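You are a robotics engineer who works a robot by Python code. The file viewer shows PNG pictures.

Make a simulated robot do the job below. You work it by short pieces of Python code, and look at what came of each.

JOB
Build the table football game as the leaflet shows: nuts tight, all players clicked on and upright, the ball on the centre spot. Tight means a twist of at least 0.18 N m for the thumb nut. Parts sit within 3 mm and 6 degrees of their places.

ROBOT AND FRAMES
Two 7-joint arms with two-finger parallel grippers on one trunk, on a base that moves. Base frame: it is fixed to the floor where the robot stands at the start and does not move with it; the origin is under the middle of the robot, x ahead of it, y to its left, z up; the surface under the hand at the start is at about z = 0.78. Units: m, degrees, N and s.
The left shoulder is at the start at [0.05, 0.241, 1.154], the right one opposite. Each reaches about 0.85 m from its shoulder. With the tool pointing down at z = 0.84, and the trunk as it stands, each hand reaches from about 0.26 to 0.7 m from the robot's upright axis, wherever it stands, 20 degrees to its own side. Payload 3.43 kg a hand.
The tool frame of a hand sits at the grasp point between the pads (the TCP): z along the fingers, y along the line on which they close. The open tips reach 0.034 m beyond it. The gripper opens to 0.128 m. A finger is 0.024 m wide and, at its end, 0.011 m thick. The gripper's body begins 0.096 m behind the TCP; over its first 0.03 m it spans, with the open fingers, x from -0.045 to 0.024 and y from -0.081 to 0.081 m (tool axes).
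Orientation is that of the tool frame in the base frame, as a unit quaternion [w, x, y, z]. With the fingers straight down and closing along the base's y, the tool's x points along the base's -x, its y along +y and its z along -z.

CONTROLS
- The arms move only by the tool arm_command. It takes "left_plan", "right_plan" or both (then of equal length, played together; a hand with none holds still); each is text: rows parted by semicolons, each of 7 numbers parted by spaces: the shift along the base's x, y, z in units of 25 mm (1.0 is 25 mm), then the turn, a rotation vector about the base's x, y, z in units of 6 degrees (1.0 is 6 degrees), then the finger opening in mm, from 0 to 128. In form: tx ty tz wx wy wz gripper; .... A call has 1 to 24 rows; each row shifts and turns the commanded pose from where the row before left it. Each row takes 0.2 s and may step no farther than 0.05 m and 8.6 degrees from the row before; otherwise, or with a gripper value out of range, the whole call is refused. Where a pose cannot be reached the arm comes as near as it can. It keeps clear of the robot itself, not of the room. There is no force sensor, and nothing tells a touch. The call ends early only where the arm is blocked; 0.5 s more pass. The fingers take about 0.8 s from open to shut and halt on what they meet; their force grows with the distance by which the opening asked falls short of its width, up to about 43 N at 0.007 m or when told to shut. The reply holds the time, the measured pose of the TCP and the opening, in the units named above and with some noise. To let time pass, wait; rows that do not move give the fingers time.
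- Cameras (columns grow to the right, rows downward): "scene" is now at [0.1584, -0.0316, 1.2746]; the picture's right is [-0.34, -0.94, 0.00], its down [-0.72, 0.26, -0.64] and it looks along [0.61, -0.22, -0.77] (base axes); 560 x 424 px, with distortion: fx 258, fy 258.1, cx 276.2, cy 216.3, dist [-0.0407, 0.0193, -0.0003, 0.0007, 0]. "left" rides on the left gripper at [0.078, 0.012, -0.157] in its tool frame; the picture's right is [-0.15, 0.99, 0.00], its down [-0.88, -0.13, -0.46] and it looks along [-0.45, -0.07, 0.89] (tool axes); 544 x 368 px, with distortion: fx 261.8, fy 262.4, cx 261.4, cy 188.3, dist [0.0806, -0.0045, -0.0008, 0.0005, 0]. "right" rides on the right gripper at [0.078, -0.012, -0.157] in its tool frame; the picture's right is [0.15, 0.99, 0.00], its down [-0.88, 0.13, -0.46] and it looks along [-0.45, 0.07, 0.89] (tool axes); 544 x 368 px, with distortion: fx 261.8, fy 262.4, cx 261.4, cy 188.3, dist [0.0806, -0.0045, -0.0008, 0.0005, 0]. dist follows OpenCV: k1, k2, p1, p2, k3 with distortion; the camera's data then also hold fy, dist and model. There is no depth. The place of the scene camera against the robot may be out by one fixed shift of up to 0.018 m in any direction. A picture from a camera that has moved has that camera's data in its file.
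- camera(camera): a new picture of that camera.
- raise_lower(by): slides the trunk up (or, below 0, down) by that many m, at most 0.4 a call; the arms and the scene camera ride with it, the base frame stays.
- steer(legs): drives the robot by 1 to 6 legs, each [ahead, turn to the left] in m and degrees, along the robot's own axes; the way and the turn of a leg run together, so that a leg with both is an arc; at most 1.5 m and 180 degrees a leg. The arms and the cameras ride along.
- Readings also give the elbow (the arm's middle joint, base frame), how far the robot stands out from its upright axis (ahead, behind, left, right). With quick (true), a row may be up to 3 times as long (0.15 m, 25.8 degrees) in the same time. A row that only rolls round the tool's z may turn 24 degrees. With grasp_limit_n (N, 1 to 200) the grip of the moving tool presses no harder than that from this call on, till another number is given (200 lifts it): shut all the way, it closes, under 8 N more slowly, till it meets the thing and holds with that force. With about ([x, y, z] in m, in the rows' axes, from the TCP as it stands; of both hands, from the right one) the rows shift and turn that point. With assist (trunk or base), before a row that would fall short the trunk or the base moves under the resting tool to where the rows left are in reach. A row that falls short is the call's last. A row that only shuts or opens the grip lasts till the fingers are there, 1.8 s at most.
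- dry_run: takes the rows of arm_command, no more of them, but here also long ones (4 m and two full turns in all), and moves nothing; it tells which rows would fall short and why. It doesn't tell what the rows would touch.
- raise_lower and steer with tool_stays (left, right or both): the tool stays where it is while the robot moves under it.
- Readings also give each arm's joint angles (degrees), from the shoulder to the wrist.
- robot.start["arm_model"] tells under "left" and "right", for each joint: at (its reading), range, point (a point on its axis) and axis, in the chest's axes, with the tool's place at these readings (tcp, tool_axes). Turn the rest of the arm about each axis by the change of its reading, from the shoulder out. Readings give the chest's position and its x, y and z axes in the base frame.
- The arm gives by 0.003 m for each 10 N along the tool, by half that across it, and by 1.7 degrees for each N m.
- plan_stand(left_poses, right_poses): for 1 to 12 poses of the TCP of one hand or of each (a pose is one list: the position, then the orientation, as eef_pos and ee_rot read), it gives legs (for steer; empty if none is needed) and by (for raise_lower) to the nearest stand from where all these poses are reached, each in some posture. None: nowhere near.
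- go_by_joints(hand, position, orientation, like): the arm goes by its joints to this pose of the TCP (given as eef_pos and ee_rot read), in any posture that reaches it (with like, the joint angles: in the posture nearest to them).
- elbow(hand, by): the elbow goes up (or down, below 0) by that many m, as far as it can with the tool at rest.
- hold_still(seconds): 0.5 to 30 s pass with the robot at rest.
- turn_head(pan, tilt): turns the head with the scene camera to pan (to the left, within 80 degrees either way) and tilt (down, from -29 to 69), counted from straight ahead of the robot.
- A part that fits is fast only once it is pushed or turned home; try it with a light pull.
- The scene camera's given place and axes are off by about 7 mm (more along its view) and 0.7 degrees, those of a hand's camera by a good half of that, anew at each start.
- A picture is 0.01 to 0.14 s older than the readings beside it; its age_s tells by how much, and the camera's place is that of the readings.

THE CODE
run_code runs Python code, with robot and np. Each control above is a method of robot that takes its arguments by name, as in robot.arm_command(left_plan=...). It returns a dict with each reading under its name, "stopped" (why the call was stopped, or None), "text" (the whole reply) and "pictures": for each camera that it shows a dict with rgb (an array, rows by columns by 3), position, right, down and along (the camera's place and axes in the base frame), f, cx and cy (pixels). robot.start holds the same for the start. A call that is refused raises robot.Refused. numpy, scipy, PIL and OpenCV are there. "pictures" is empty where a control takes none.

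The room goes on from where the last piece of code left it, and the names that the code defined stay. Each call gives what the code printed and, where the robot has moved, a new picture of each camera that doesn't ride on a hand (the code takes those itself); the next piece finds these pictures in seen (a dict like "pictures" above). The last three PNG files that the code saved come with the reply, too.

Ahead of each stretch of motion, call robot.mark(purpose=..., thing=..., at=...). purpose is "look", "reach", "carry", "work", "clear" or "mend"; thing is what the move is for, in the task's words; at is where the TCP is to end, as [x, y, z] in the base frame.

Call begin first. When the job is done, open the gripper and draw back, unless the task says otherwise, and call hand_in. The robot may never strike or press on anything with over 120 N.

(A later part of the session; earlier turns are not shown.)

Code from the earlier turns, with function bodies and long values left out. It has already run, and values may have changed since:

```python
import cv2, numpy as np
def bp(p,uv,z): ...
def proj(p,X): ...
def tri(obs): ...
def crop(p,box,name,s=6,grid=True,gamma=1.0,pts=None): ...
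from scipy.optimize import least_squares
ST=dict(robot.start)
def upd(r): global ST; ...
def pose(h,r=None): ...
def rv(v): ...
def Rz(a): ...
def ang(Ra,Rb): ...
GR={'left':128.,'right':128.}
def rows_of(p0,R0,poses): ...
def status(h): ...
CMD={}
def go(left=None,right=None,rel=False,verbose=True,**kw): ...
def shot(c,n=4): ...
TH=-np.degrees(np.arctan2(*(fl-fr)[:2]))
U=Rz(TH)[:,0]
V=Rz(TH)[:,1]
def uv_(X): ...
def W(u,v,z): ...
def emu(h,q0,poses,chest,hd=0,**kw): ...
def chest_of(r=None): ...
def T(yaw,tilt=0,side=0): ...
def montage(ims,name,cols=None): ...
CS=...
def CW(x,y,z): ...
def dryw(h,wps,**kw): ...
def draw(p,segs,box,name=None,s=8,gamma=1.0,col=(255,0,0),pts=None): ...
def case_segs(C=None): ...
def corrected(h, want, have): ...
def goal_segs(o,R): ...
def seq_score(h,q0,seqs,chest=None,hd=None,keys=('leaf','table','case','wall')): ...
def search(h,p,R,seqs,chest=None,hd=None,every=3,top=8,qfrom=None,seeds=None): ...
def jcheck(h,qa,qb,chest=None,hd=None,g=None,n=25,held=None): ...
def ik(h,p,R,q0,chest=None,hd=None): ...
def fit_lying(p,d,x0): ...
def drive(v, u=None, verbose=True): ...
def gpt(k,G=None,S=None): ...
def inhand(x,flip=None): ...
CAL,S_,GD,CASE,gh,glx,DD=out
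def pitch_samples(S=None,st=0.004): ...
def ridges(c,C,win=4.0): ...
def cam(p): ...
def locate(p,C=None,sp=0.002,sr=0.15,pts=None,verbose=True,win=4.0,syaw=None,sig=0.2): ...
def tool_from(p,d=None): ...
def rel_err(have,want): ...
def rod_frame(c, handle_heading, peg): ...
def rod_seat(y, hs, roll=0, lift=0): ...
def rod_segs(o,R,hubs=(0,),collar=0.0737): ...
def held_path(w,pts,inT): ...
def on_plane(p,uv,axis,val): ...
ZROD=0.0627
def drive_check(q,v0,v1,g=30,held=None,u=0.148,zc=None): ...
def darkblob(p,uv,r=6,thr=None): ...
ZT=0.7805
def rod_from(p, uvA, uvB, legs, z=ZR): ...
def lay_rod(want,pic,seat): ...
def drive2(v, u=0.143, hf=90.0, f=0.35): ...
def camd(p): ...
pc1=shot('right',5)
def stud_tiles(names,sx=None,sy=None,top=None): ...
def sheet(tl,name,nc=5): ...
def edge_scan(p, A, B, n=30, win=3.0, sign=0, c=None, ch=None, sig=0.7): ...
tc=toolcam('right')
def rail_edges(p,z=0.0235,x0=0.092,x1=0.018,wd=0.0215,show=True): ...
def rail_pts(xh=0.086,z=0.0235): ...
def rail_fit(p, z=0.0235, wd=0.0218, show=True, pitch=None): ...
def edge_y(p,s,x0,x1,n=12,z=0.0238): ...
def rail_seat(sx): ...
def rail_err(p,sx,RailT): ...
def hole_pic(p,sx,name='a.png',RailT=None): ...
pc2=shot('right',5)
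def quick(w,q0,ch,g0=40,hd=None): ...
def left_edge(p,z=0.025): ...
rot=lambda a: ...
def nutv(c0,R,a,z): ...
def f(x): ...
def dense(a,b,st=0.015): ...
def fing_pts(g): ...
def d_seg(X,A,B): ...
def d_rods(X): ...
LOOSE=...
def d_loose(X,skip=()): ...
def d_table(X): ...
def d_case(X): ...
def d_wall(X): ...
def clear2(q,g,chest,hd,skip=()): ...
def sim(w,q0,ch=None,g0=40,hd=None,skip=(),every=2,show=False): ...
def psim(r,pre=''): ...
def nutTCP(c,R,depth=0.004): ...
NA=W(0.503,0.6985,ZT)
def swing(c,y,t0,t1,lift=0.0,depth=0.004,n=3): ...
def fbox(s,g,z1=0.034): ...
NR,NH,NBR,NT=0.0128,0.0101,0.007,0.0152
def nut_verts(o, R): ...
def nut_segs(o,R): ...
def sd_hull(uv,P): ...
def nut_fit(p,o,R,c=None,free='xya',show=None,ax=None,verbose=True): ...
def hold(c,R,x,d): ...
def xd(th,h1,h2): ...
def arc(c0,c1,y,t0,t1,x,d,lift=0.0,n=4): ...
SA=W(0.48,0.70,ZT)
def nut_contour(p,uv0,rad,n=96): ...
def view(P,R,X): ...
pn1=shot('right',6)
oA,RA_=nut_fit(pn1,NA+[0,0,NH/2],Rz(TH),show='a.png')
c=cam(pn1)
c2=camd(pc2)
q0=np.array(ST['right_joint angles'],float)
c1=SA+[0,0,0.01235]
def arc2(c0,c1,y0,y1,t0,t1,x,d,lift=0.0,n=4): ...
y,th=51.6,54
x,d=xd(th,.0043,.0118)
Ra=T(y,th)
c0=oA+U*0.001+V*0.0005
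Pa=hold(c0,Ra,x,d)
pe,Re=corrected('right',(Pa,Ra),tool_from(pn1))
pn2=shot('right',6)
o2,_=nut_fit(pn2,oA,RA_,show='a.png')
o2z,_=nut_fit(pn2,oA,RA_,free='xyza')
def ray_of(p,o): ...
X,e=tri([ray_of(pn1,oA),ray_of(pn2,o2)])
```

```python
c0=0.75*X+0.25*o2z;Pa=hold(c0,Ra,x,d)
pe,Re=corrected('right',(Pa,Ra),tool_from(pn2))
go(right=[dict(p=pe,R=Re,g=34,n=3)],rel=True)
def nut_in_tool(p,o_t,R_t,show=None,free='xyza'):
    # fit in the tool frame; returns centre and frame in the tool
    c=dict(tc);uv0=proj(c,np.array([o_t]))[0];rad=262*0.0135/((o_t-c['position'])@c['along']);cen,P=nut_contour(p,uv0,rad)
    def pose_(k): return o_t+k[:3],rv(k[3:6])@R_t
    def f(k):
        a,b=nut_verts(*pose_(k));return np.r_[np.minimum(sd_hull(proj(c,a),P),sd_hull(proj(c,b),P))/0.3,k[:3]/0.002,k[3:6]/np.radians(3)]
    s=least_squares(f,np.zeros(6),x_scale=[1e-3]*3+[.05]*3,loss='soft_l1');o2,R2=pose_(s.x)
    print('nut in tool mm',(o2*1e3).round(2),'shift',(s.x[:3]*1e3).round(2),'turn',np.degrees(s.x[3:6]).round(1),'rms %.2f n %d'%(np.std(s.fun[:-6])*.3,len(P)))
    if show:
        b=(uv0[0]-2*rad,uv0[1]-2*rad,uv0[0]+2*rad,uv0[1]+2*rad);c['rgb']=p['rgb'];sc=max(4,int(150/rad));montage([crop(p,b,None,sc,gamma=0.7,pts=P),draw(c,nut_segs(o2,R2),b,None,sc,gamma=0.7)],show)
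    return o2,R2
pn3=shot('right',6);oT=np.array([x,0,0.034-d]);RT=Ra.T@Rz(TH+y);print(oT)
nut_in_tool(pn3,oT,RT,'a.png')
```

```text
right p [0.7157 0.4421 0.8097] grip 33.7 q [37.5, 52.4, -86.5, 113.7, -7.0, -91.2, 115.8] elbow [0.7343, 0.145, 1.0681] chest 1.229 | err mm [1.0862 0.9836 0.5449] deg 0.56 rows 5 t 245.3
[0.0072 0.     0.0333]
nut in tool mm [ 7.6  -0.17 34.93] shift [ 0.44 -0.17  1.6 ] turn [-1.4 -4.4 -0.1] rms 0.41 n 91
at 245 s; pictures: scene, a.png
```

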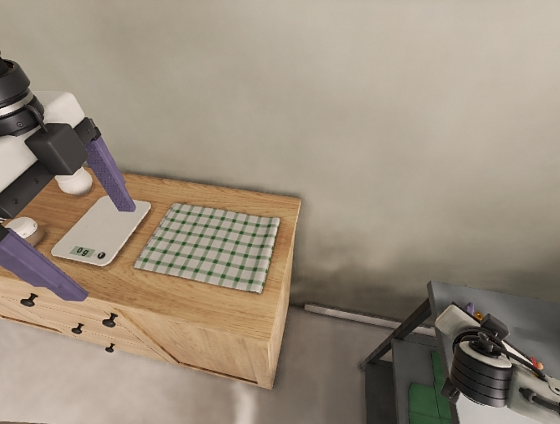

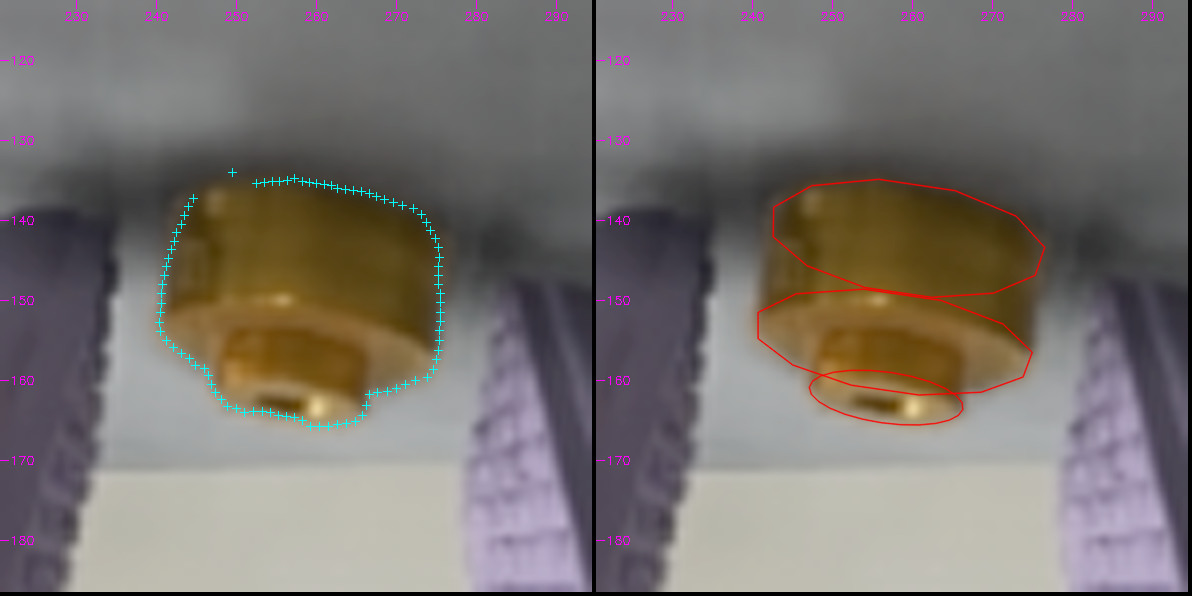

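```python
Pn,Rn=CMD['right'];fw=Rz(TH+y)[:,0]
go(right=[dict(p=Pn+[0,0,-0.0008]+fw*0.0005,n=1,blend=0),dict(g=0,n=1,gnow=True)],rel=True,grasp_limit_n=20)
pn4=shot('right',6);oT2,RT2=nut_in_tool(pn4,oT,RT,'a.png')
```

```text
right p [0.7153 0.4394 0.8095] grip 24.6 q [37.5, 52.7, -86.3, 113.8, -6.7, -90.7, 116.0] elbow [0.7353, 0.1479, 1.0706] chest 1.229 | err mm [ 0.2471 -1.9555  1.1449] deg 0.33 rows 2 t 246.7
nut in tool mm [ 5.39  0.25 38.77] shift [-1.78  0.25  5.43] turn [-0.1 -7.2  0.7] rms 0.40 n 74
at 247 s; pictures: scene, a.png
```

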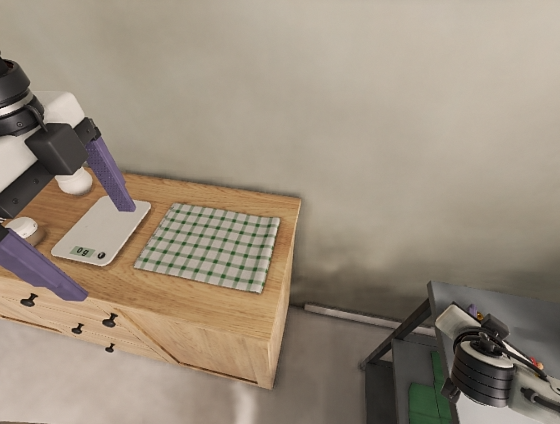

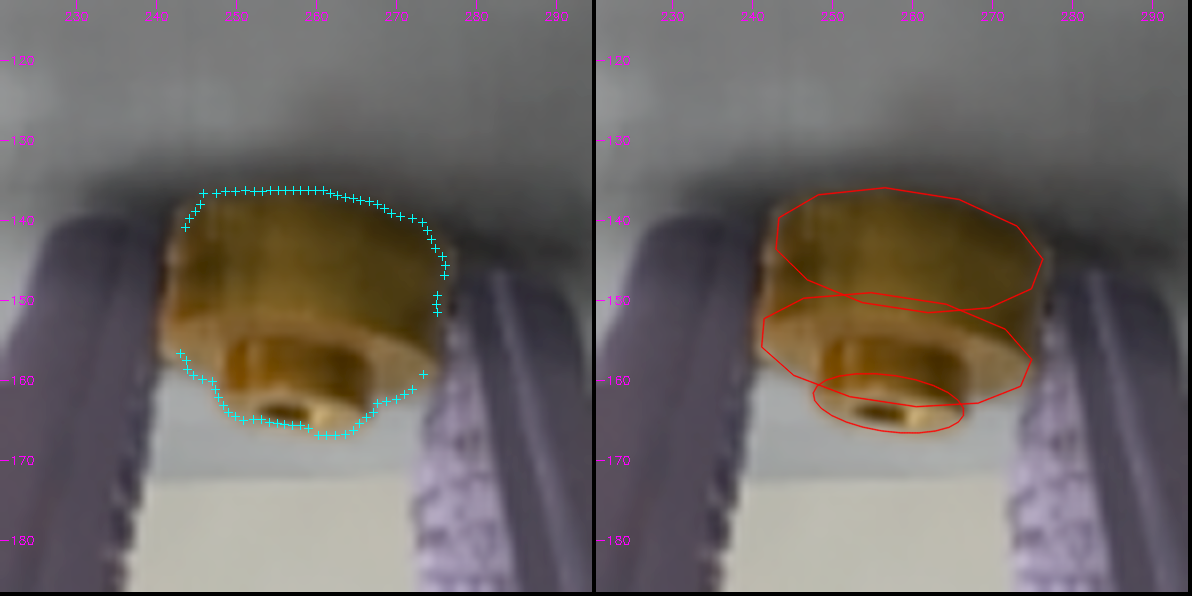

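```python
ZA=0.7793;SA=W(0.482,0.698,ZA);yS=32
xh,dh=0.0072,0.0002
Pn,Rn=CMD['right'];cn=Pn+Rn@[xh,0,0.034-dh];c1=SA+[0,0,0.01235]
Rs=T(yS,th-90);robot.mark(purpose='work',thing='thumb nut (turn it flat face up)',at=[float(v) for v in hold(c1,Rs,xh,dh)])
w=[dict(p=Pn+[0,0,0.008],n=1)]+arc2(cn+[0,0,0.008],c1+[0,0,0.007],y,yS,th,th-90,xh,dh,0.008)
r=sim(w,ST['right_joint angles'],g0=25,show=True,every=1);dryw('right',w+[dict(p=w[-1]['p']-[0,0,0.009])])
go(right=w,rel=True)
pn5=shot('right',6);oT3,RT3=nut_in_tool(pn5,oT,RT,'a.png');crop(pn5,(0,0,544,368),'r.png',2.4)
```

```text
rows 14 err 0.0000 q [ 55.  43. -60.  43.  98. -97.  52.] lim [104.  66.  61.  27.  66.  18.  56.] dq 12 {'table': 0.041, 'ftable': 0.003, 'rods': 0.045, 'loose': 0.055, 'floose': 0.028}
dry: every row is in reach
right p [0.7411 0.4584 0.8244] grip 24.6 q [53.9, 42.7, -58.0, 43.9, 96.7, -97.4, 52.2] elbow [0.7321, 0.2297, 1.0955] chest 1.229 | err mm [-0.9816  0.6742  2.6373] deg 0.19 rows 14 t 250.0
nut in tool mm [ 6.26 -0.21 37.64] shift [-0.9  -0.21  4.3 ] turn [ 0.4 -1.2  1. ] rms 0.55 n 65
at 250 s; pictures: scene, a.png, r.png
```

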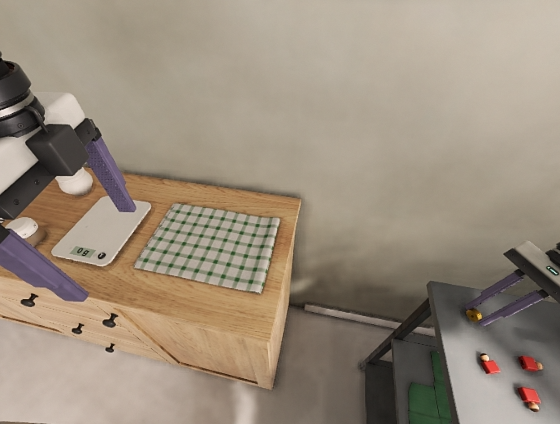

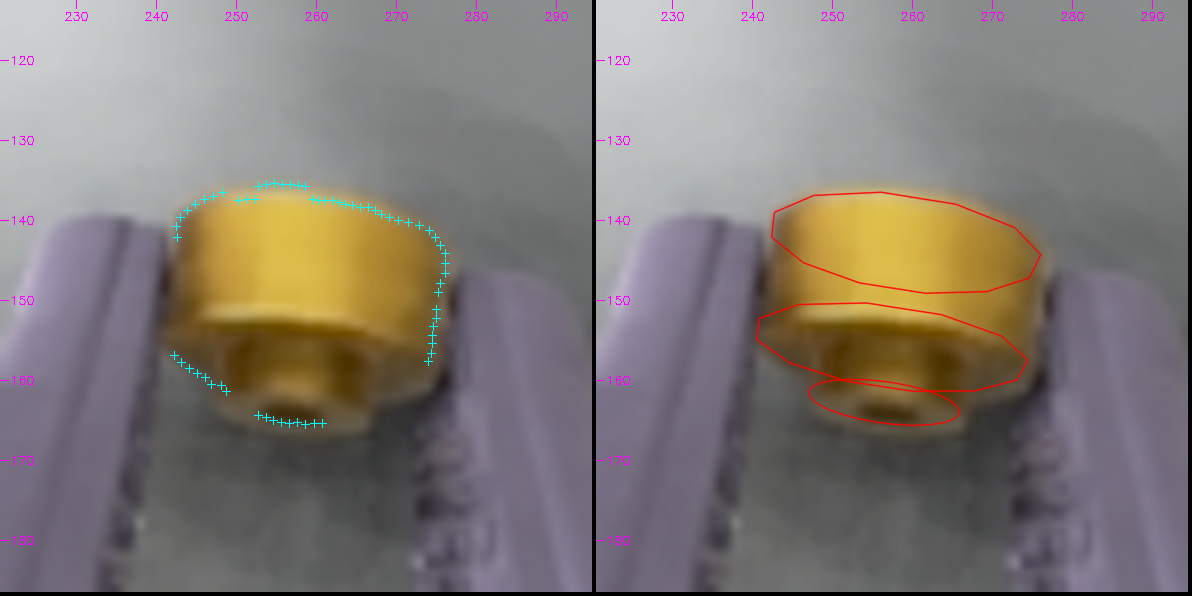

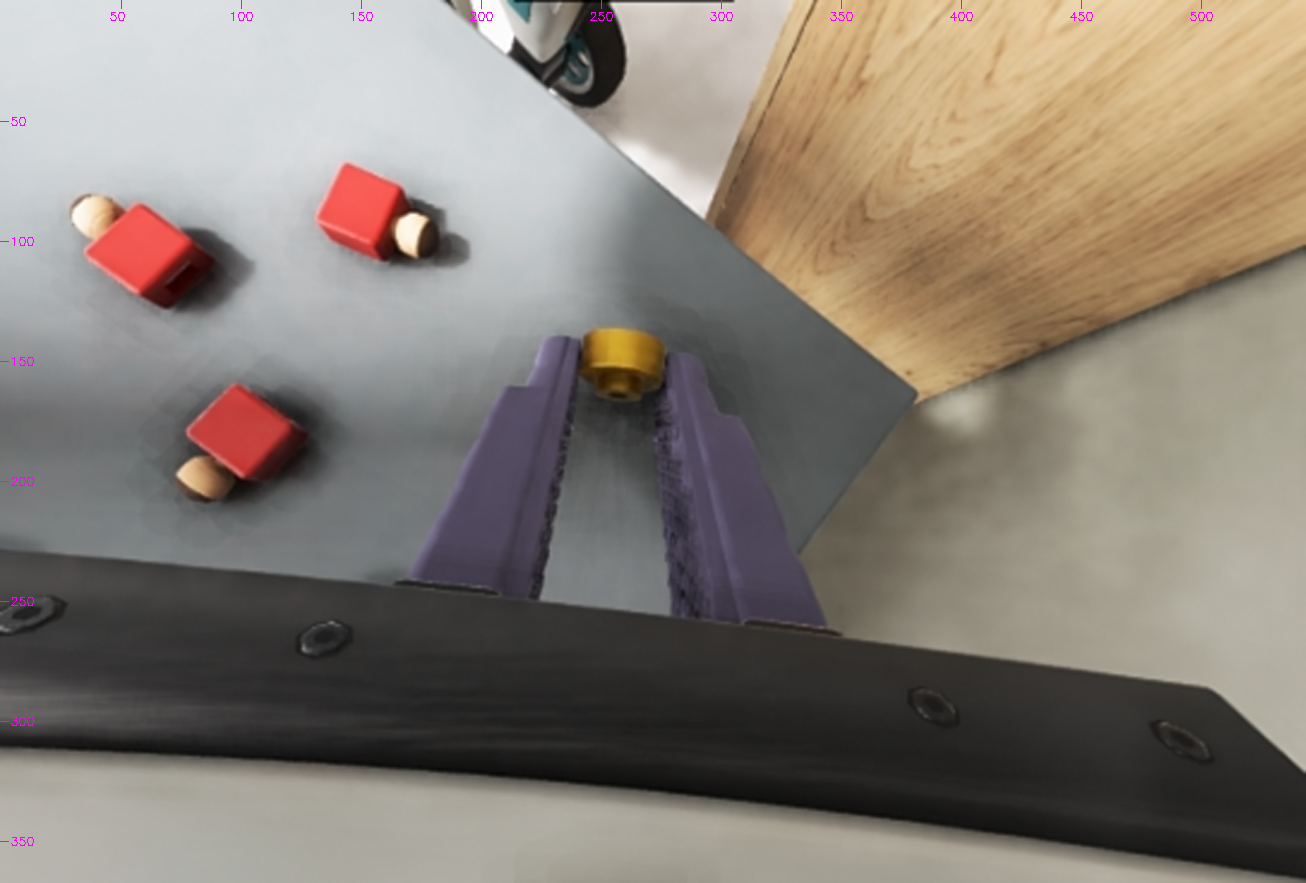

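```python
montage([crop(pn1,(375,105,405,135),None,12,gamma=0.8),crop(pn5,(367,149,397,179),None,12,gamma=0.8),crop(pn2,(385,133,415,163),None,12,gamma=0.8)],'a.png')
tp,tR=tool_from(pn5);print(uv_(tp+tR@[xh,0,0.034-dh]),uv_(tp+tR@[-.012,0,0.034]),uv_(CMD['right'][0]+CMD['right'][1]@[xh,0,0.034-dh]))
X,e=tri([(cam(pn1),(390,119)),(cam(pn5),(382.3,164))]);print(uv_(X),e)
X,e=tri([(cam(pn2),(400.7,147.3)),(cam(pn5),(382.3,164))]);print(uv_(X),e)
```

```text
[0.4794 0.698  0.8008] [0.4925 0.7063 0.7894] [0.482  0.698  0.7986]
[0.4152 0.7819 0.7778] [2.7720062119256213e-05, 2.77200621191534e-05]
[0.4152 0.782  0.7774] [0.00018864487114096827, 0.00018864487114102517]
at 250 s; pictures: a.png
```

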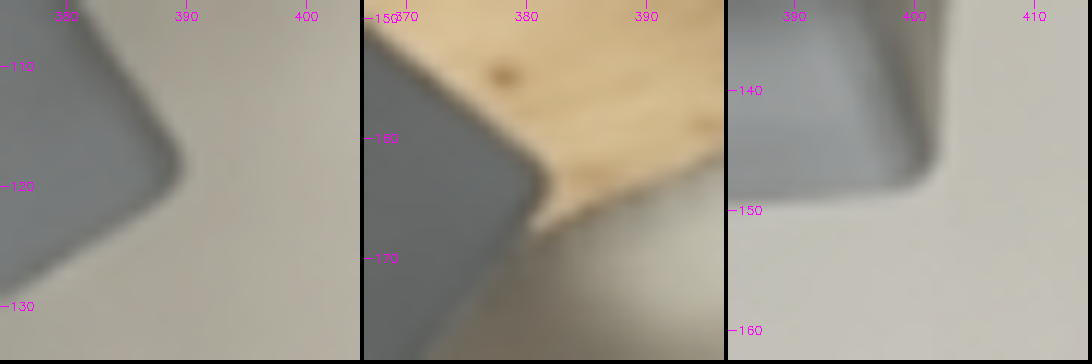

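```python
Pn,Rn=CMD['right']
go(right=[dict(p=Pn+[0,0,-0.010],n=3,blend=0)],rel=True)
pn6=shot('right',4)
go(right=[dict(g=36,n=1,gnow=True)],rel=True)
pn7=shot('right',6)
montage([crop(P_,(215,115,305,190),None,6,gamma=0.7) for P_ in(pn5,pn6,pn7)],'a.png')
tp,tR=tool_from(pn7);print(uv_(tp+tR@[xh,0,0.034-dh]))
```

```text
right p [0.7421 0.4577 0.8141] grip 24.6 q [53.7, 41.6, -58.2, 41.5, 96.1, -96.8, 50.8] elbow [0.7314, 0.2336, 1.0937] chest 1.230 | err mm [ 0.0184 -0.0258  2.3373] deg 0.33 rows 3 t 250.8
right p [0.7426 0.4577 0.8137] grip 35.5 q [53.7, 41.7, -58.2, 41.8, 96.1, -96.8, 50.9] elbow [0.7314, 0.2336, 1.0937] chest 1.229 | err mm [ 0.5184 -0.0258  1.9373] deg 0.32 rows 1 t 251.6
[0.4819 0.6984 0.792 ]
at 252 s; pictures: scene, a.png
```

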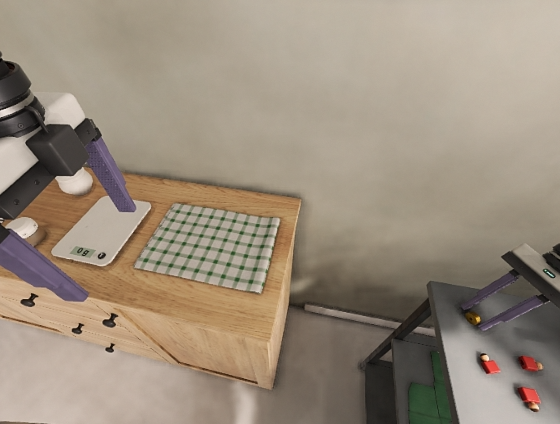

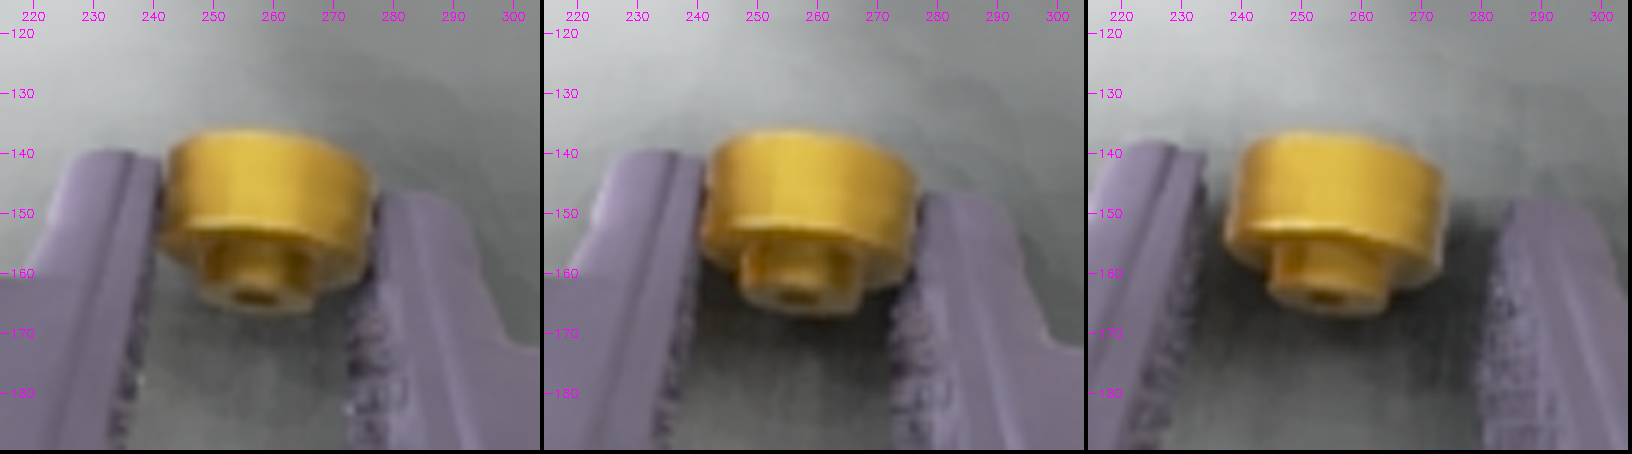

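```python
tp,tR=tool_from(pn7);Pn,Rn=CMD['right']
c1m=tp+tR@[xh,-0.0018,0.034-dh];c1m[2]=0.779+0.01235   # measured frame
off=Pn-tp;print(uv_(off)*1e3)
x2,d2=-0.0015,0.002
w=[dict(p=Pn+[0,0,0.002]+tR[:,1]*-0.0015,g=42,n=1)]+arc2(c1m+off+[0,0,0.002],c1m+off+[0,0,0.004],yS,yS,th-90,45,x2,d2,0.003)
r=sim(w,ST['right_joint angles'],g0=36,show=True,every=1)
go(right=w,rel=True)
pn8=shot('right',6)
Rrim=np.array([Rz(TH+yS)[:,1],[0,0,1.],Rz(TH+yS)[:,0]]).T
o8,_=nut_fit(pn8,c1m,Rrim,show='a.png');tp8,tR8=tool_from(pn8);print('in tool',(tR8.T@(o8-tp8)*1e3).round(2),(tR8.T@(c1m-tp8)*1e3).round(2))
X,e=tri([ray_of(pn7,c1m),ray_of(pn8,o8)]);print(uv_(X),e,(tR8.T@(X-tp8)*1e3).round(2))
```

```text
[ 0.2774 -0.3876 -3.5214]
 rows 13 err 0.0000 q [  46.   43.  -85.  108.   15. -104.  126.] lim [112.  65.  62.  34.  68.  11.  46.] dq 13 {'ftable': -0.001, 'rods': 0.04, 'floose': 0.026}
right p [0.6935 0.4481 0.816 ] grip 41.7 q [47.0, 43.1, -86.2, 108.0, 15.5, -103.9, 126.5] elbow [0.7251, 0.2056, 1.0655] chest 1.229 | err mm [-0.2259 -0.0769  2.6047] deg 0.57 rows 13 t 254.7
nut [0.4844 0.6973 0.7913] turn -15.8 flat heading 2.0 grow 0.08 rms 0.49 n 79
in tool [-1.4  -0.59 34.67] [-0.3  -0.11 33.55]
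[0.4831 0.6967 0.792 ] [0.0002581454858993914, 0.00025814548589935985] [-0.86 -0.39 33.27]
at 255 s; pictures: scene, a.png
```

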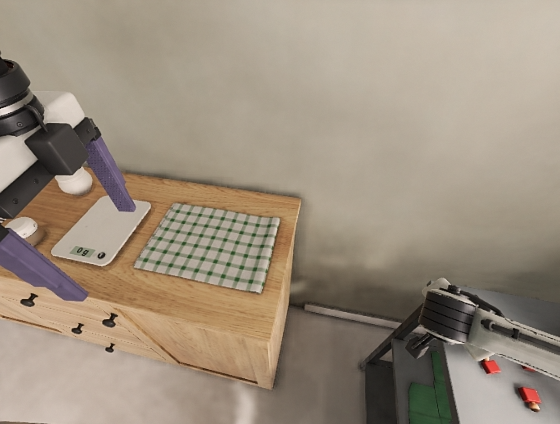

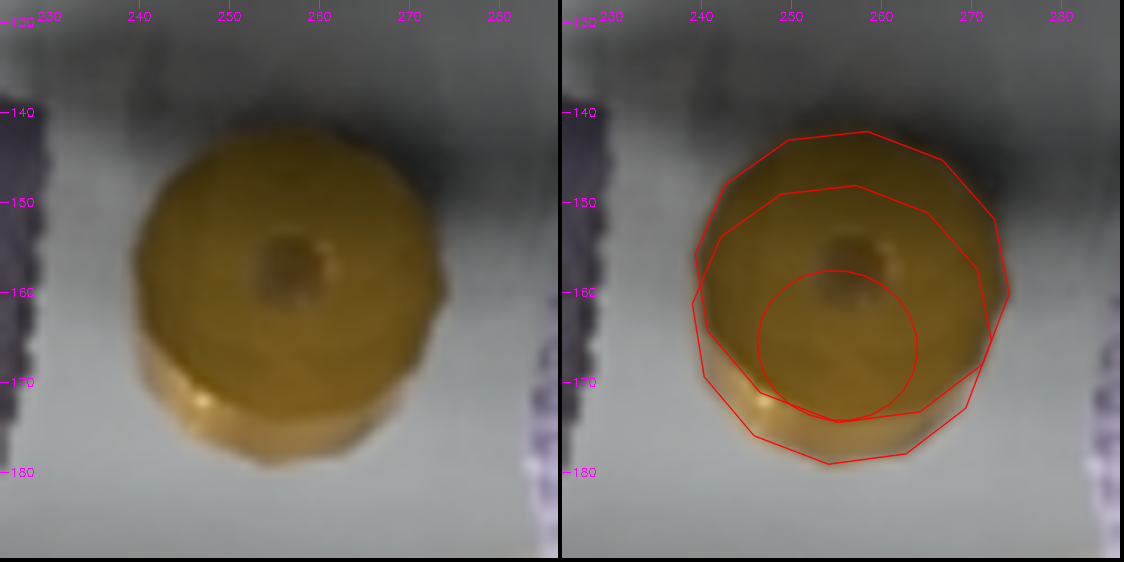

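```python
def play(poses,rel=True,verbose=True,**kw):
    # explicit list of (p,R,g), one per row
    p0,R0=CMD['right'] if (rel and 'right' in CMD) else pose('right');rows=rows_of(p0,R0,poses)
    for i in range(0,len(rows),24):
        r=upd(robot.arm_command(right_plan='; '.join(rows[i:i+24]),**kw));k=min(i+24,len(rows))-1;GR['right']=poses[k][2];CMD['right']=poses[k][:2]
        if r['stopped']: print('STOPPED',r['stopped']);break
    p,R=pose('right')
    if verbose: print(status('right'),'| err mm',((p-poses[-1][0])*1e3).round(1),'deg %.2f'%ang(R,poses[-1][1]),'rows',len(rows),'t',ST['t'])
    return r
def roll_steps(a,mx=23.5):
    n=int(np.ceil(abs(a)/mx+0.9));s=np.ones(n);s[0]=s[-1]=0.55
    return s*a/s.sum()
def roll_poses(P,R,a,g,mx=23.5,dp=None):
    st=np.cumsum(roll_steps(a,mx));return [(P+(0 if dp is None else np.array(dp)*t/a),R@Rz(t),g) for t in st]
Pn,Rn=CMD['right'];Pn=Pn+Rn@[0.0006,-0.0004,0.0013]
go(right=[dict(p=Pn,g=33,n=1,blend=0),dict(g=0,n=1,gnow=True)],rel=True,grasp_limit_n=20)
pn9=shot('right',4)
if 22<ST['right_grip_width']*1e3<27:
    P1=Pn+[0,0,0.014];ps=[(Pn+[0,0,0.005],Rn,0),(P1,Rn,0)]+roll_poses(P1,Rn,-180,0)
    o=emu('right',ST['right_joint angles'],ps,*chest_of());print(np.round(o[-1][0]),max(e for q,e in o),{k:round(min(clear2(q,25,*chest_of())[k] for q,e in o),3) for k in('table','ftable','loose','rods')})
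    play(ps)
    pn10=shot('right',6);montage([crop(P_,(215,115,305,200),None,6,gamma=0.6) for P_ in(pn8,pn9,pn10)],'a.png')
```

```text
right p [0.6935 0.4488 0.8145] grip 25.0 q [46.8, 43.1, -86.2, 107.9, 15.4, -103.8, 126.5] elbow [0.7197, 0.2124, 1.0659] chest 1.229 | err mm [-0.7771  0.9411  2.4482] deg 0.57 rows 2 t 256.3
[  82.   35. -129.  110.   40.  -91.  -29.] 7.670585305328675e-07 {'table': np.float64(0.068), 'ftable': np.float64(0.002), 'loose': np.float64(0.086), 'rods': np.float64(0.151)}
right p [0.695  0.4471 0.8286] grip 25.0 q [82.3, 36.3, -127.8, 110.6, 39.8, -91.8, -29.8] elbow [0.7276, 0.2922, 1.1769] chest 1.227 | err mm [ 0.7 -0.8  2.5] deg 0.39 rows 11 t 258.9
at 259 s; pictures: scene, a.png
```

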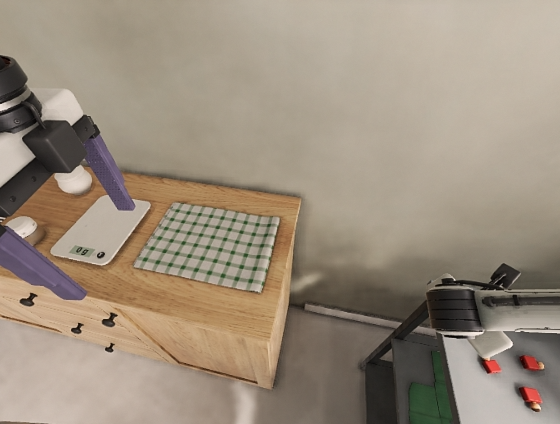

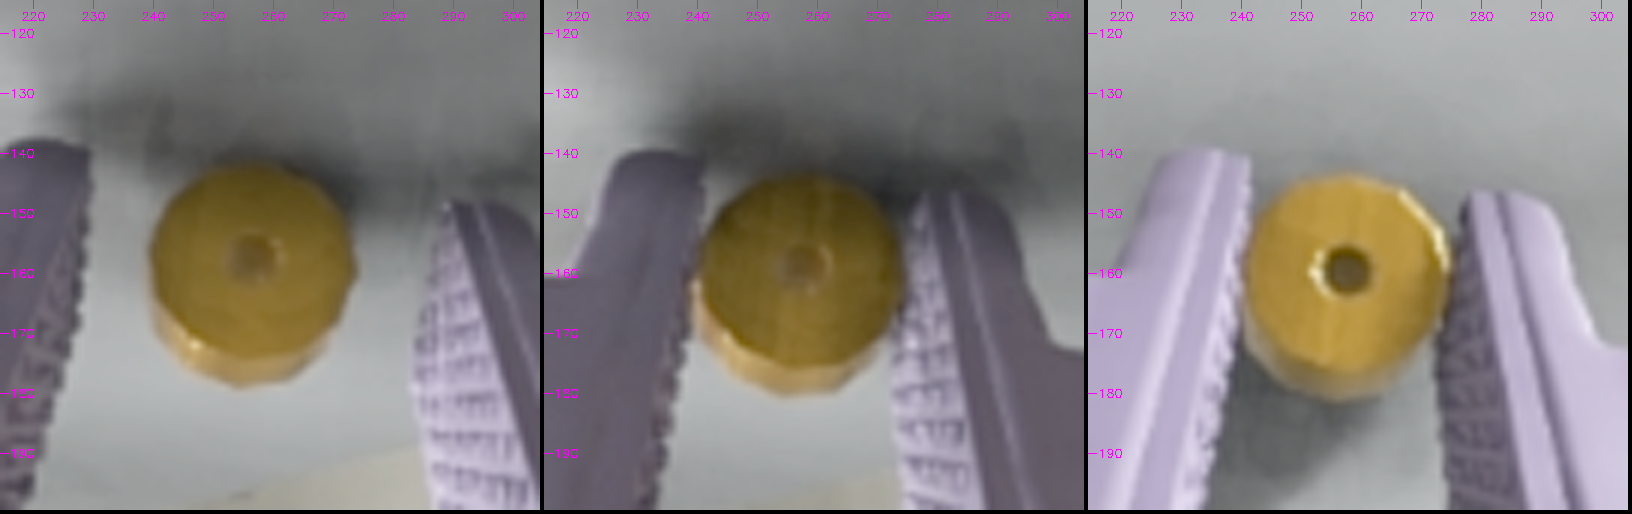

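```python
Pn,Rn=CMD['right']
go(right=[dict(p=Pn+[0,0,-0.0145],n=3,blend=0),dict(g=36,n=1,gnow=True)],rel=True)
pm1=shot('right',6);Pn,Rn=CMD['right'];tp,tR=tool_from(pm1)
cg=tp+tR@[-0.0015,0,0.032];print(uv_(cg));off=Pn-tp
w=arc2(cg+off+[0,0,0.001],cg+off+[0,0,0.003],yS+180,yS+180,-45,0,-0.0007,0.004,0.002,n=3);w[0]['g']=42
r=sim(w,ST['right_joint angles'],g0=36,show=True,every=1)
go(right=w,rel=True)
pm2=shot('right',6)
montage([crop(P_,(215,115,305,200),None,6,gamma=0.6) for P_ in(pn10,pm1,pm2)],'a.png')
```

```text
right p [0.6946 0.4486 0.8122] grip 35.9 q [80.2, 35.2, -128.1, 108.2, 38.7, -90.8, -29.0] elbow [0.7238, 0.2966, 1.1706] chest 1.227 | err mm [0.3229 0.7411 0.6482] deg 0.23 rows 4 t 260.2
[0.4817 0.6951 0.7887]
 rows 7 err 0.0000 q [  87.   56. -118.   95.   86.  -60.  -82.] lim [82. 61. 20. 34. 78. 28. 90.] dq 11 {'ftable': 0.0, 'floose': 0.027}
right p [0.715  0.4531 0.8224] grip 42.1 q [86.0, 56.7, -115.9, 94.9, 85.2, -61.1, -82.4] elbow [0.7712, 0.1948, 1.2058] chest 1.227 | err mm [-1.2388  1.81    1.5714] deg 0.25 rows 7 t 262.0
at 262 s; pictures: scene, a.png
```

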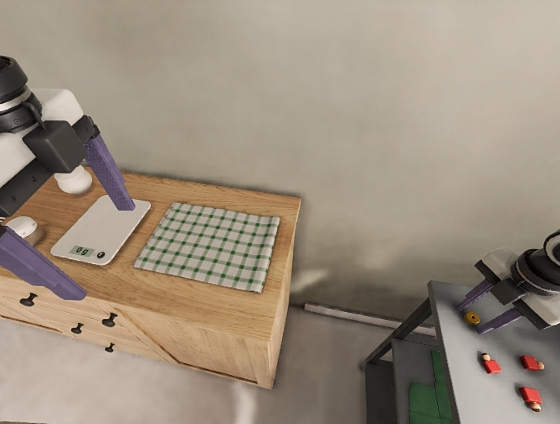

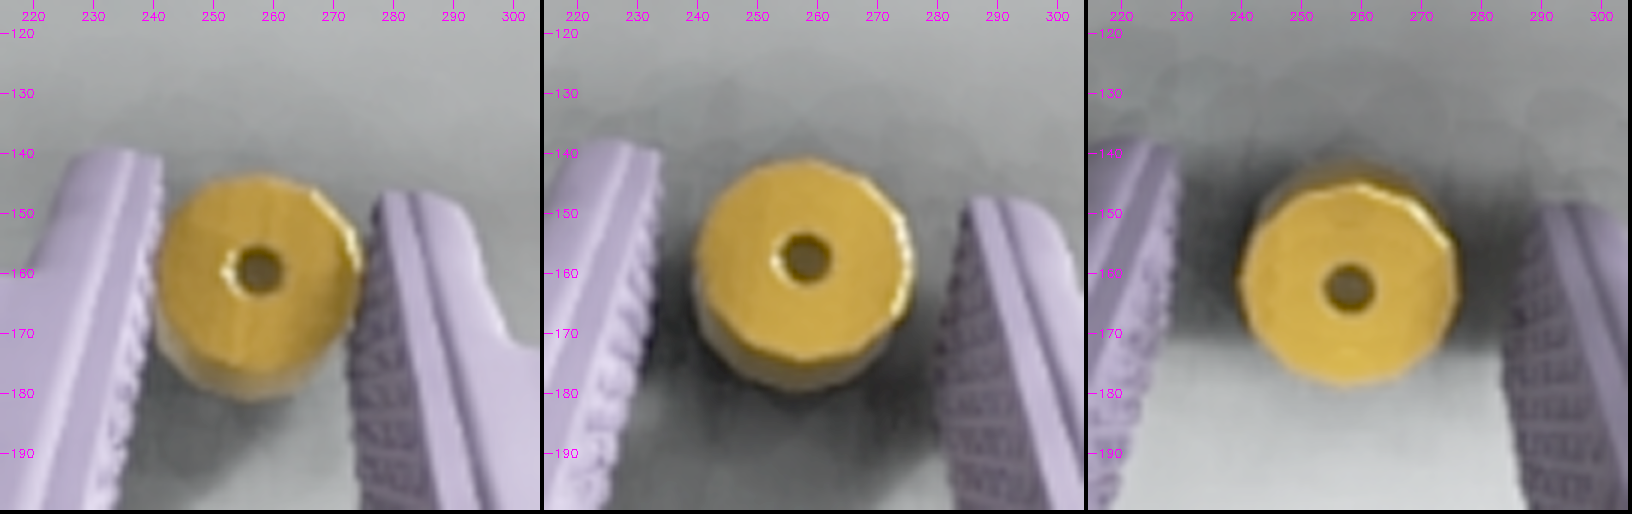

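```python
def nut_top(p,uv,r=9):
    # centre of the dark hole in the flat face
    g=p['rgb'].astype(float)[...,0];x,y=int(round(uv[0])),int(round(uv[1]));w=g[y-r:y+r+1,x-r:x+r+1];yy,xx=np.mgrid[-r:r+1,-r:r+1]
    bg=np.median(w[(xx**2+yy**2>40)&(xx**2+yy**2<=r*r)]);m=np.clip((bg-w)/(bg-w.min())-0.25,0,0.35)*(xx**2+yy**2<r*r)
    return np.array([x+(m*xx).sum()/m.sum(),y+(m*yy).sum()/m.sum()])
a,b=nut_top(pm1,(258,157.6)),nut_top(pm2,(258,162.4));print(a,b)
X,e=tri([(cam(pm1),a),(cam(pm2),b)]);tp,tR=tool_from(pm2);print(uv_(X),e,(tR.T@(X-tp)*1e3).round(2))
for z in(0.024,0.026,0.028): print(z,(bp(tc,b,z)*1e3).round(2), np.linalg.norm(bp(tc,(239.8,161),z)-bp(tc,(276.2,163.5),z)).round(4))
o_,R_=nut_in_tool(pm2,np.array([0,0,0.031]),np.eye(3),'a.png')
```

```text
[258.2978 157.5679] [258.1423 162.6126]
[0.4827 0.6954 0.7949] [7.761634805433483e-05, 7.761634805417058e-05] [ 0.26  0.77 27.06]
0.024 [ 1.46  0.55 24.  ] 0.0257
0.026 [ 0.68  0.65 26.  ] 0.026
0.028 [-0.1   0.74 28.  ] 0.0263
nut in tool mm [ 0.12  0.53 32.52] shift [0.12 0.53 1.52] turn [-9.2  1.2 -5.3] rms 0.99 n 64
at 262 s; pictures: a.png
```

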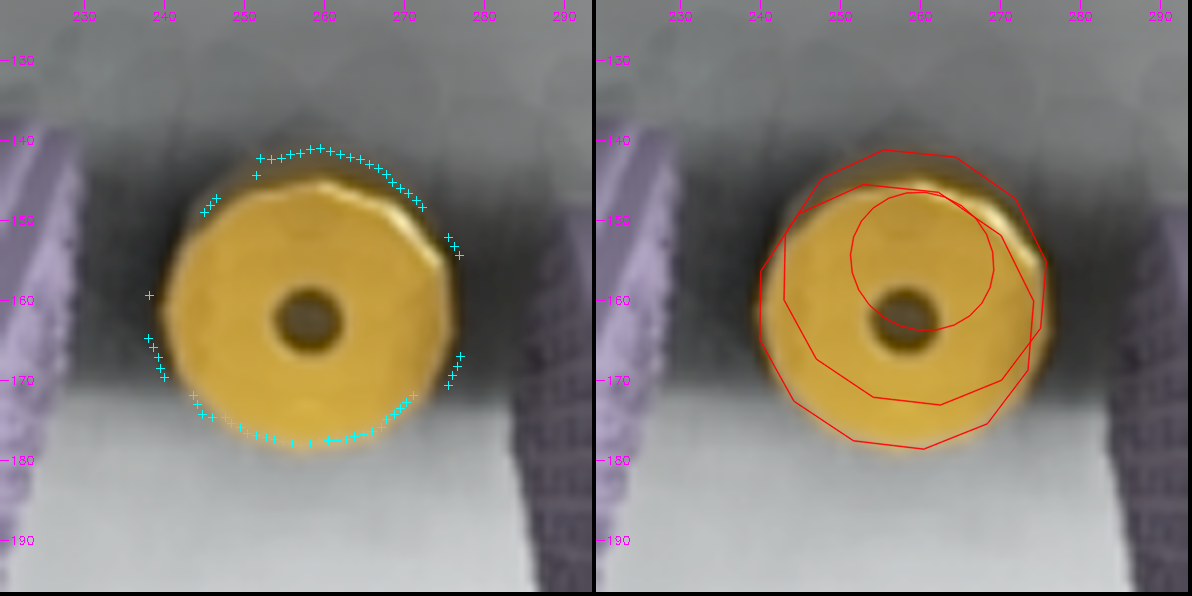

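```python
Pn,Rn=CMD['right'];Pn=Pn+Rn@[0.0002,0.0005,0.0046]
robot.mark(purpose='reach',thing='thumb nut',at=[float(v) for v in Pn])
go(right=[dict(p=Pn,g=32,n=2,blend=0),dict(g=0,n=1,gnow=True)],rel=True,grasp_limit_n=20)
pm3=shot('right',6);b=nut_top(pm3,(258,166));print(b,[(bp(tc,b,z)*1e3).round(2) for z in(0.0215,0.0225)])
SY=0.1737
def stud(sx,sy,z=0.092): return CW(sx*0.1068,sy*SY,z)
ZB=0.0375   # collar face in the tool
q0=np.array(ST['right_joint angles'],float)
for y0 in(280,295):
    Pst=stud(-1,1)+[0,0,ZB]
    w=[dict(p=Pn+[0,0,0.06]),dict(p=Pst+[0,0,0.045]-0.06*U,R=T(y0-20),roll=-50),dict(p=Pst+[0,0,0.02],R=T(y0)),dict(p=Pst)]
    r=sim(w,q0,g0=25,show=True,every=1)
    ps=roll_poses(Pst,T(y0),320,0);o=emu('right',r['q'],ps,*chest_of());Q=np.array([q for q,e in o]);print(Q.round(0)[::2],max(e for q,e in o))
```

```text
right p [0.7172 0.4515 0.8174] grip 25.1 q [85.4, 56.6, -115.9, 94.5, 84.9, -60.6, -82.5] elbow [0.7722, 0.1954, 1.202] chest 1.227 | err mm [0.6857 0.6727 1.1714] deg 0.25 rows 3 t 263.7
[257.2228 165.6621] [array([ 0.1 ,  0.12, 21.5 ]), array([-0.3 ,  0.16, 22.5 ])]
 rows 12 err 0.0905 q [  85.   79.  -95.   95.   87.  -80. -172.] lim [69. 68. 32. 45. 70. 33.  0.] dq 17 {'ftable': 0.024, 'fcase': 0.053, 'frods': 0.038, 'floose': 0.037}
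[[  97.   77. -113.   82.   93.  -74. -172.]
 [  96.   75. -113.   74.   96.  -74. -134.]
 [  97.   74. -114.   74.   97.  -74.  -88.]
 [  97.   74. -114.   74.   97.  -74.  -43.]
 [  98.   74. -115.   74.   97.  -73.    2.]
 [  98.   74. -116.   74.   97.  -73.   48.]
 [  99.   74. -117.   74.   97.  -73.   93.]
 [  99.   74. -117.   74.   98.  -73.  128.]] 0.030614159273994863
 rows 13 err 0.1636 q [  86.   78.  -95.  108.   84.  -83. -172.] lim [69. 69. 32. 36. 71. 32.  0.] dq 17 {'ftable': 0.026, 'frods': 0.044, 'floose': 0.037}
[[  85.   79.  -96.   97.   86.  -80. -172.]
 [  84.   75.  -96.   74.   92.  -77. -148.]
 [  84.   75.  -97.   74.   92.  -77. -103.]
 [  84.   75.  -97.   75.   92.  -77.  -58.]
 [  84.   75.  -97.   74.   92.  -77.  -12.]
 [  84.   75.  -97.   74.   92.  -77.   33.]
 [  84.   75.  -97.   74.   92.  -77.   79.]
 [  84.   75.  -97.   74.   92.  -77.  114.]] 0.1022165078328859
at 264 s; pictures: scene
```

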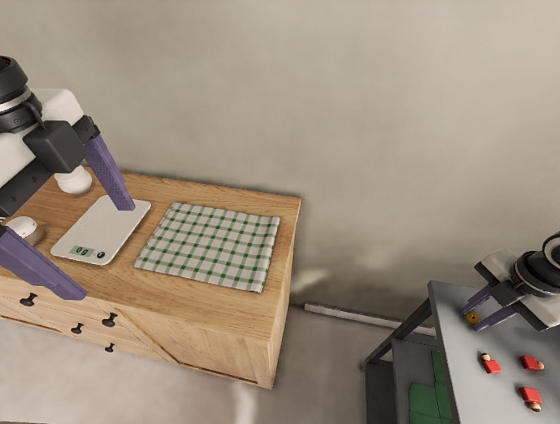

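```python
y0=250;Pst=stud(-1,1)+[0,0,ZB]
w=[dict(p=Pn+[0,0,0.07]),dict(p=Pst+[0,0,0.04]-0.07*U,R=T(y0-12)),dict(p=Pst+[0,0,0.018],R=T(y0),v=0.03)]
r=sim(w,ST['right_joint angles'],g0=25,show=True,every=1)
robot.mark(purpose='carry',thing='thumb nut',at=[float(v) for v in Pst])
go(right=w,rel=True)
pt1=shot('right',6);locate(pt1,win=6)
def ring(X,r=0.003): 
    th=np.linspace(0,2*np.pi,17);P_=[X+r*(np.cos(t)*U+np.sin(t)*V) for t in th];return list(zip(P_[:-1],P_[1:]))
def nut_err(p,S,oN):
    tp,tR=tool_from(p);e=(tp+tR@oN-S)@CASE['R'];print('collar - stud top (case) mm',(e*1e3).round(2),'tilt',np.degrees(CASE['R'].T@tR[:,2])[:2].round(2));return e
oN=np.array([-0.0002,0.00015,ZB]);nut_err(pt1,stud(-1,1),oN)
draw(camd(pt1),case_segs()+ring(stud(-1,1)),(0,0,544,368),'r.png',2.4);draw(camd(pt1),ring(stud(-1,1),0.002),(220,110,300,190),'a.png',10,gamma=0.7)
```

```text
rows 9 err 0.0000 q [  98.   75. -112.   75.   96.  -77. -161.] lim [69. 71. 32. 45. 68. 36. 11.] dq 14 {'ftable': 0.026, 'fcase': 0.033, 'frods': 0.048, 'floose': 0.037}
right p [0.9197 0.3549 0.9315] grip 25.1 q [94.8, 75.6, -108.2, 75.5, 94.5, -77.3, -161.2] elbow [0.7813, 0.0966, 1.2291] chest 1.231 | err mm [1.0248 0.0111 1.1735] deg 0.26 rows 9 t 266.0
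locate: n 94 rms 0.05 d mm [ 0.43 -1.32  0.08] deg [ 0.04 -0.15  0.04] sd [0.79 0.5  0.49]
collar - stud top (case) mm [ 1.34 -1.01 18.59] tilt [ 0.31 -0.02]
at 266 s; pictures: scene, r.png, a.png
```

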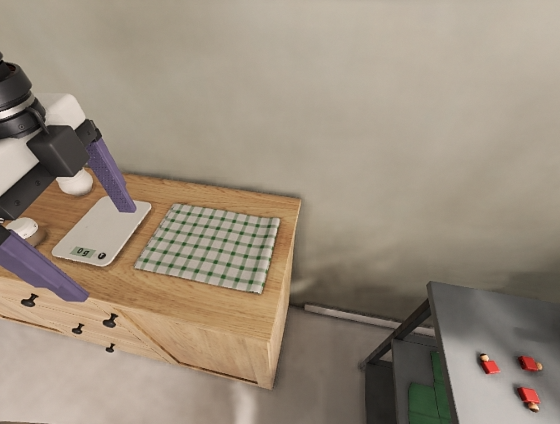

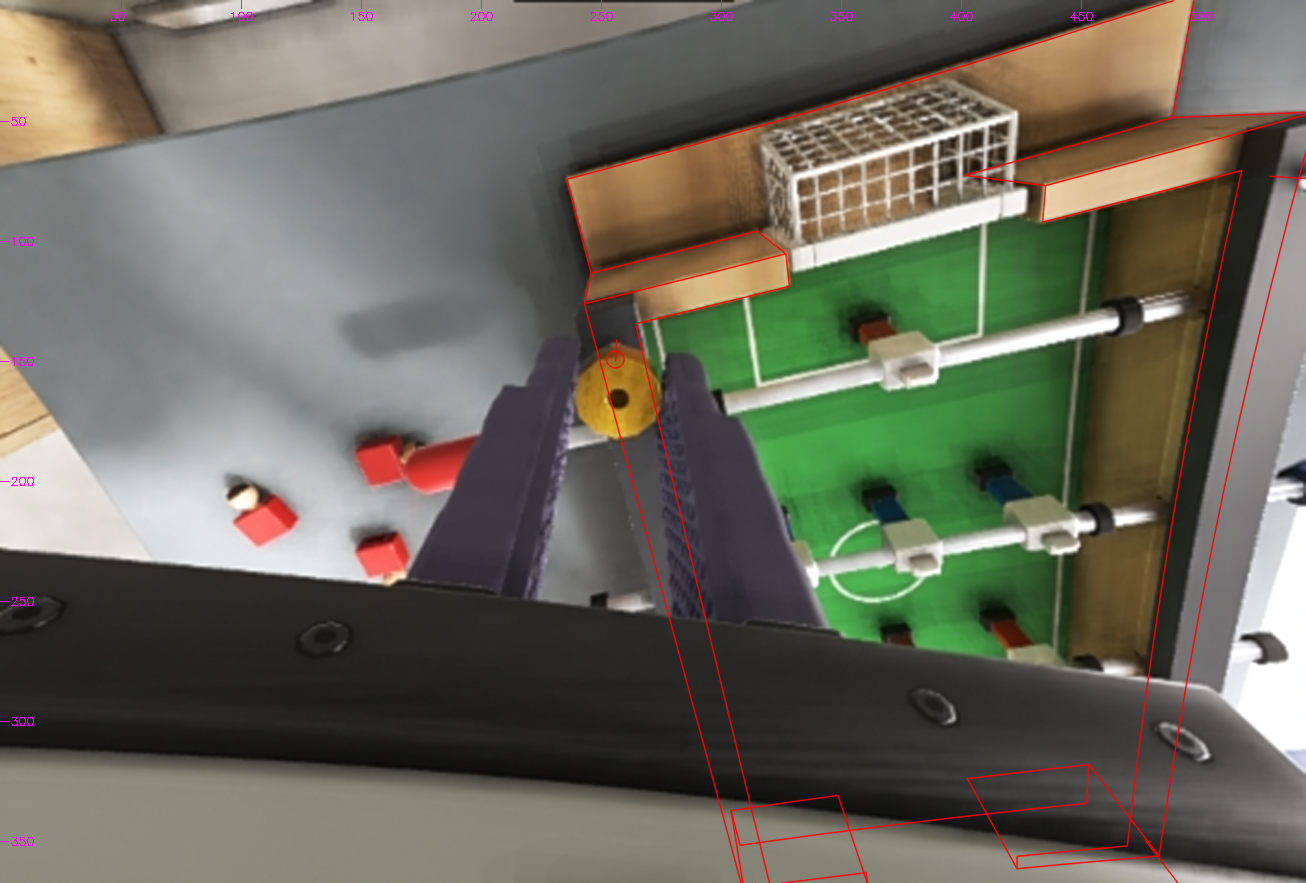

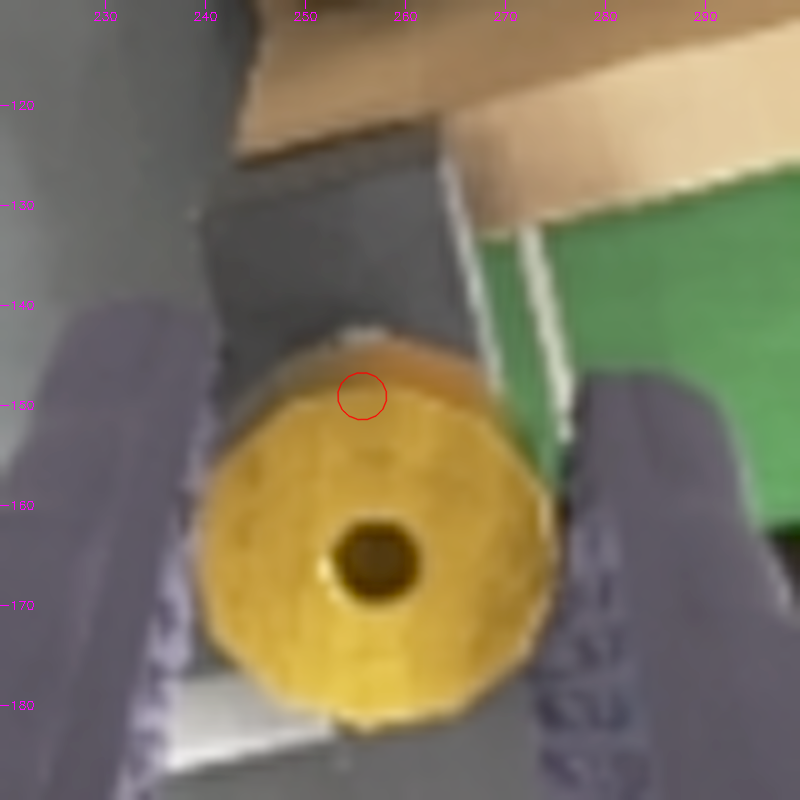

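```python
S=stud(-1,1);Rw=T(y0);want=(S-Rw@oN,Rw)
pe,Re=corrected('right',want,tool_from(pt1))
go(right=[dict(p=pe+[0,0,0.008],R=Re,n=1,blend=0),dict(p=pe+[0,0,0.002],n=2)],rel=True)
pt2=shot('right',6);locate(pt2,win=5);e=nut_err(pt2,S,oN);print(nut_top(pt2,(257,166)))
draw(camd(pt2),case_segs()+ring(S),(150,60,450,260),'r.png',4)
```

```text
right p [0.9184 0.356  0.9156] grip 25.1 q [92.4, 74.7, -108.4, 74.4, 95.4, -74.8, -161.6] elbow [0.7795, 0.0988, 1.2316] chest 1.231 | err mm [ 0.4185 -0.2311  1.8591] deg 0.18 rows 3 t 267.0
locate: n 88 rms 0.05 d mm [-0.07 -1.23 -0.1 ] deg [ 0.11 -0.17 -0.03] sd [0.78 0.47 0.54]
collar - stud top (case) mm [-0.92 -0.14  2.38] tilt [-0.18 -0.03]
[257.255  165.6465]
at 267 s; pictures: scene, r.png
```

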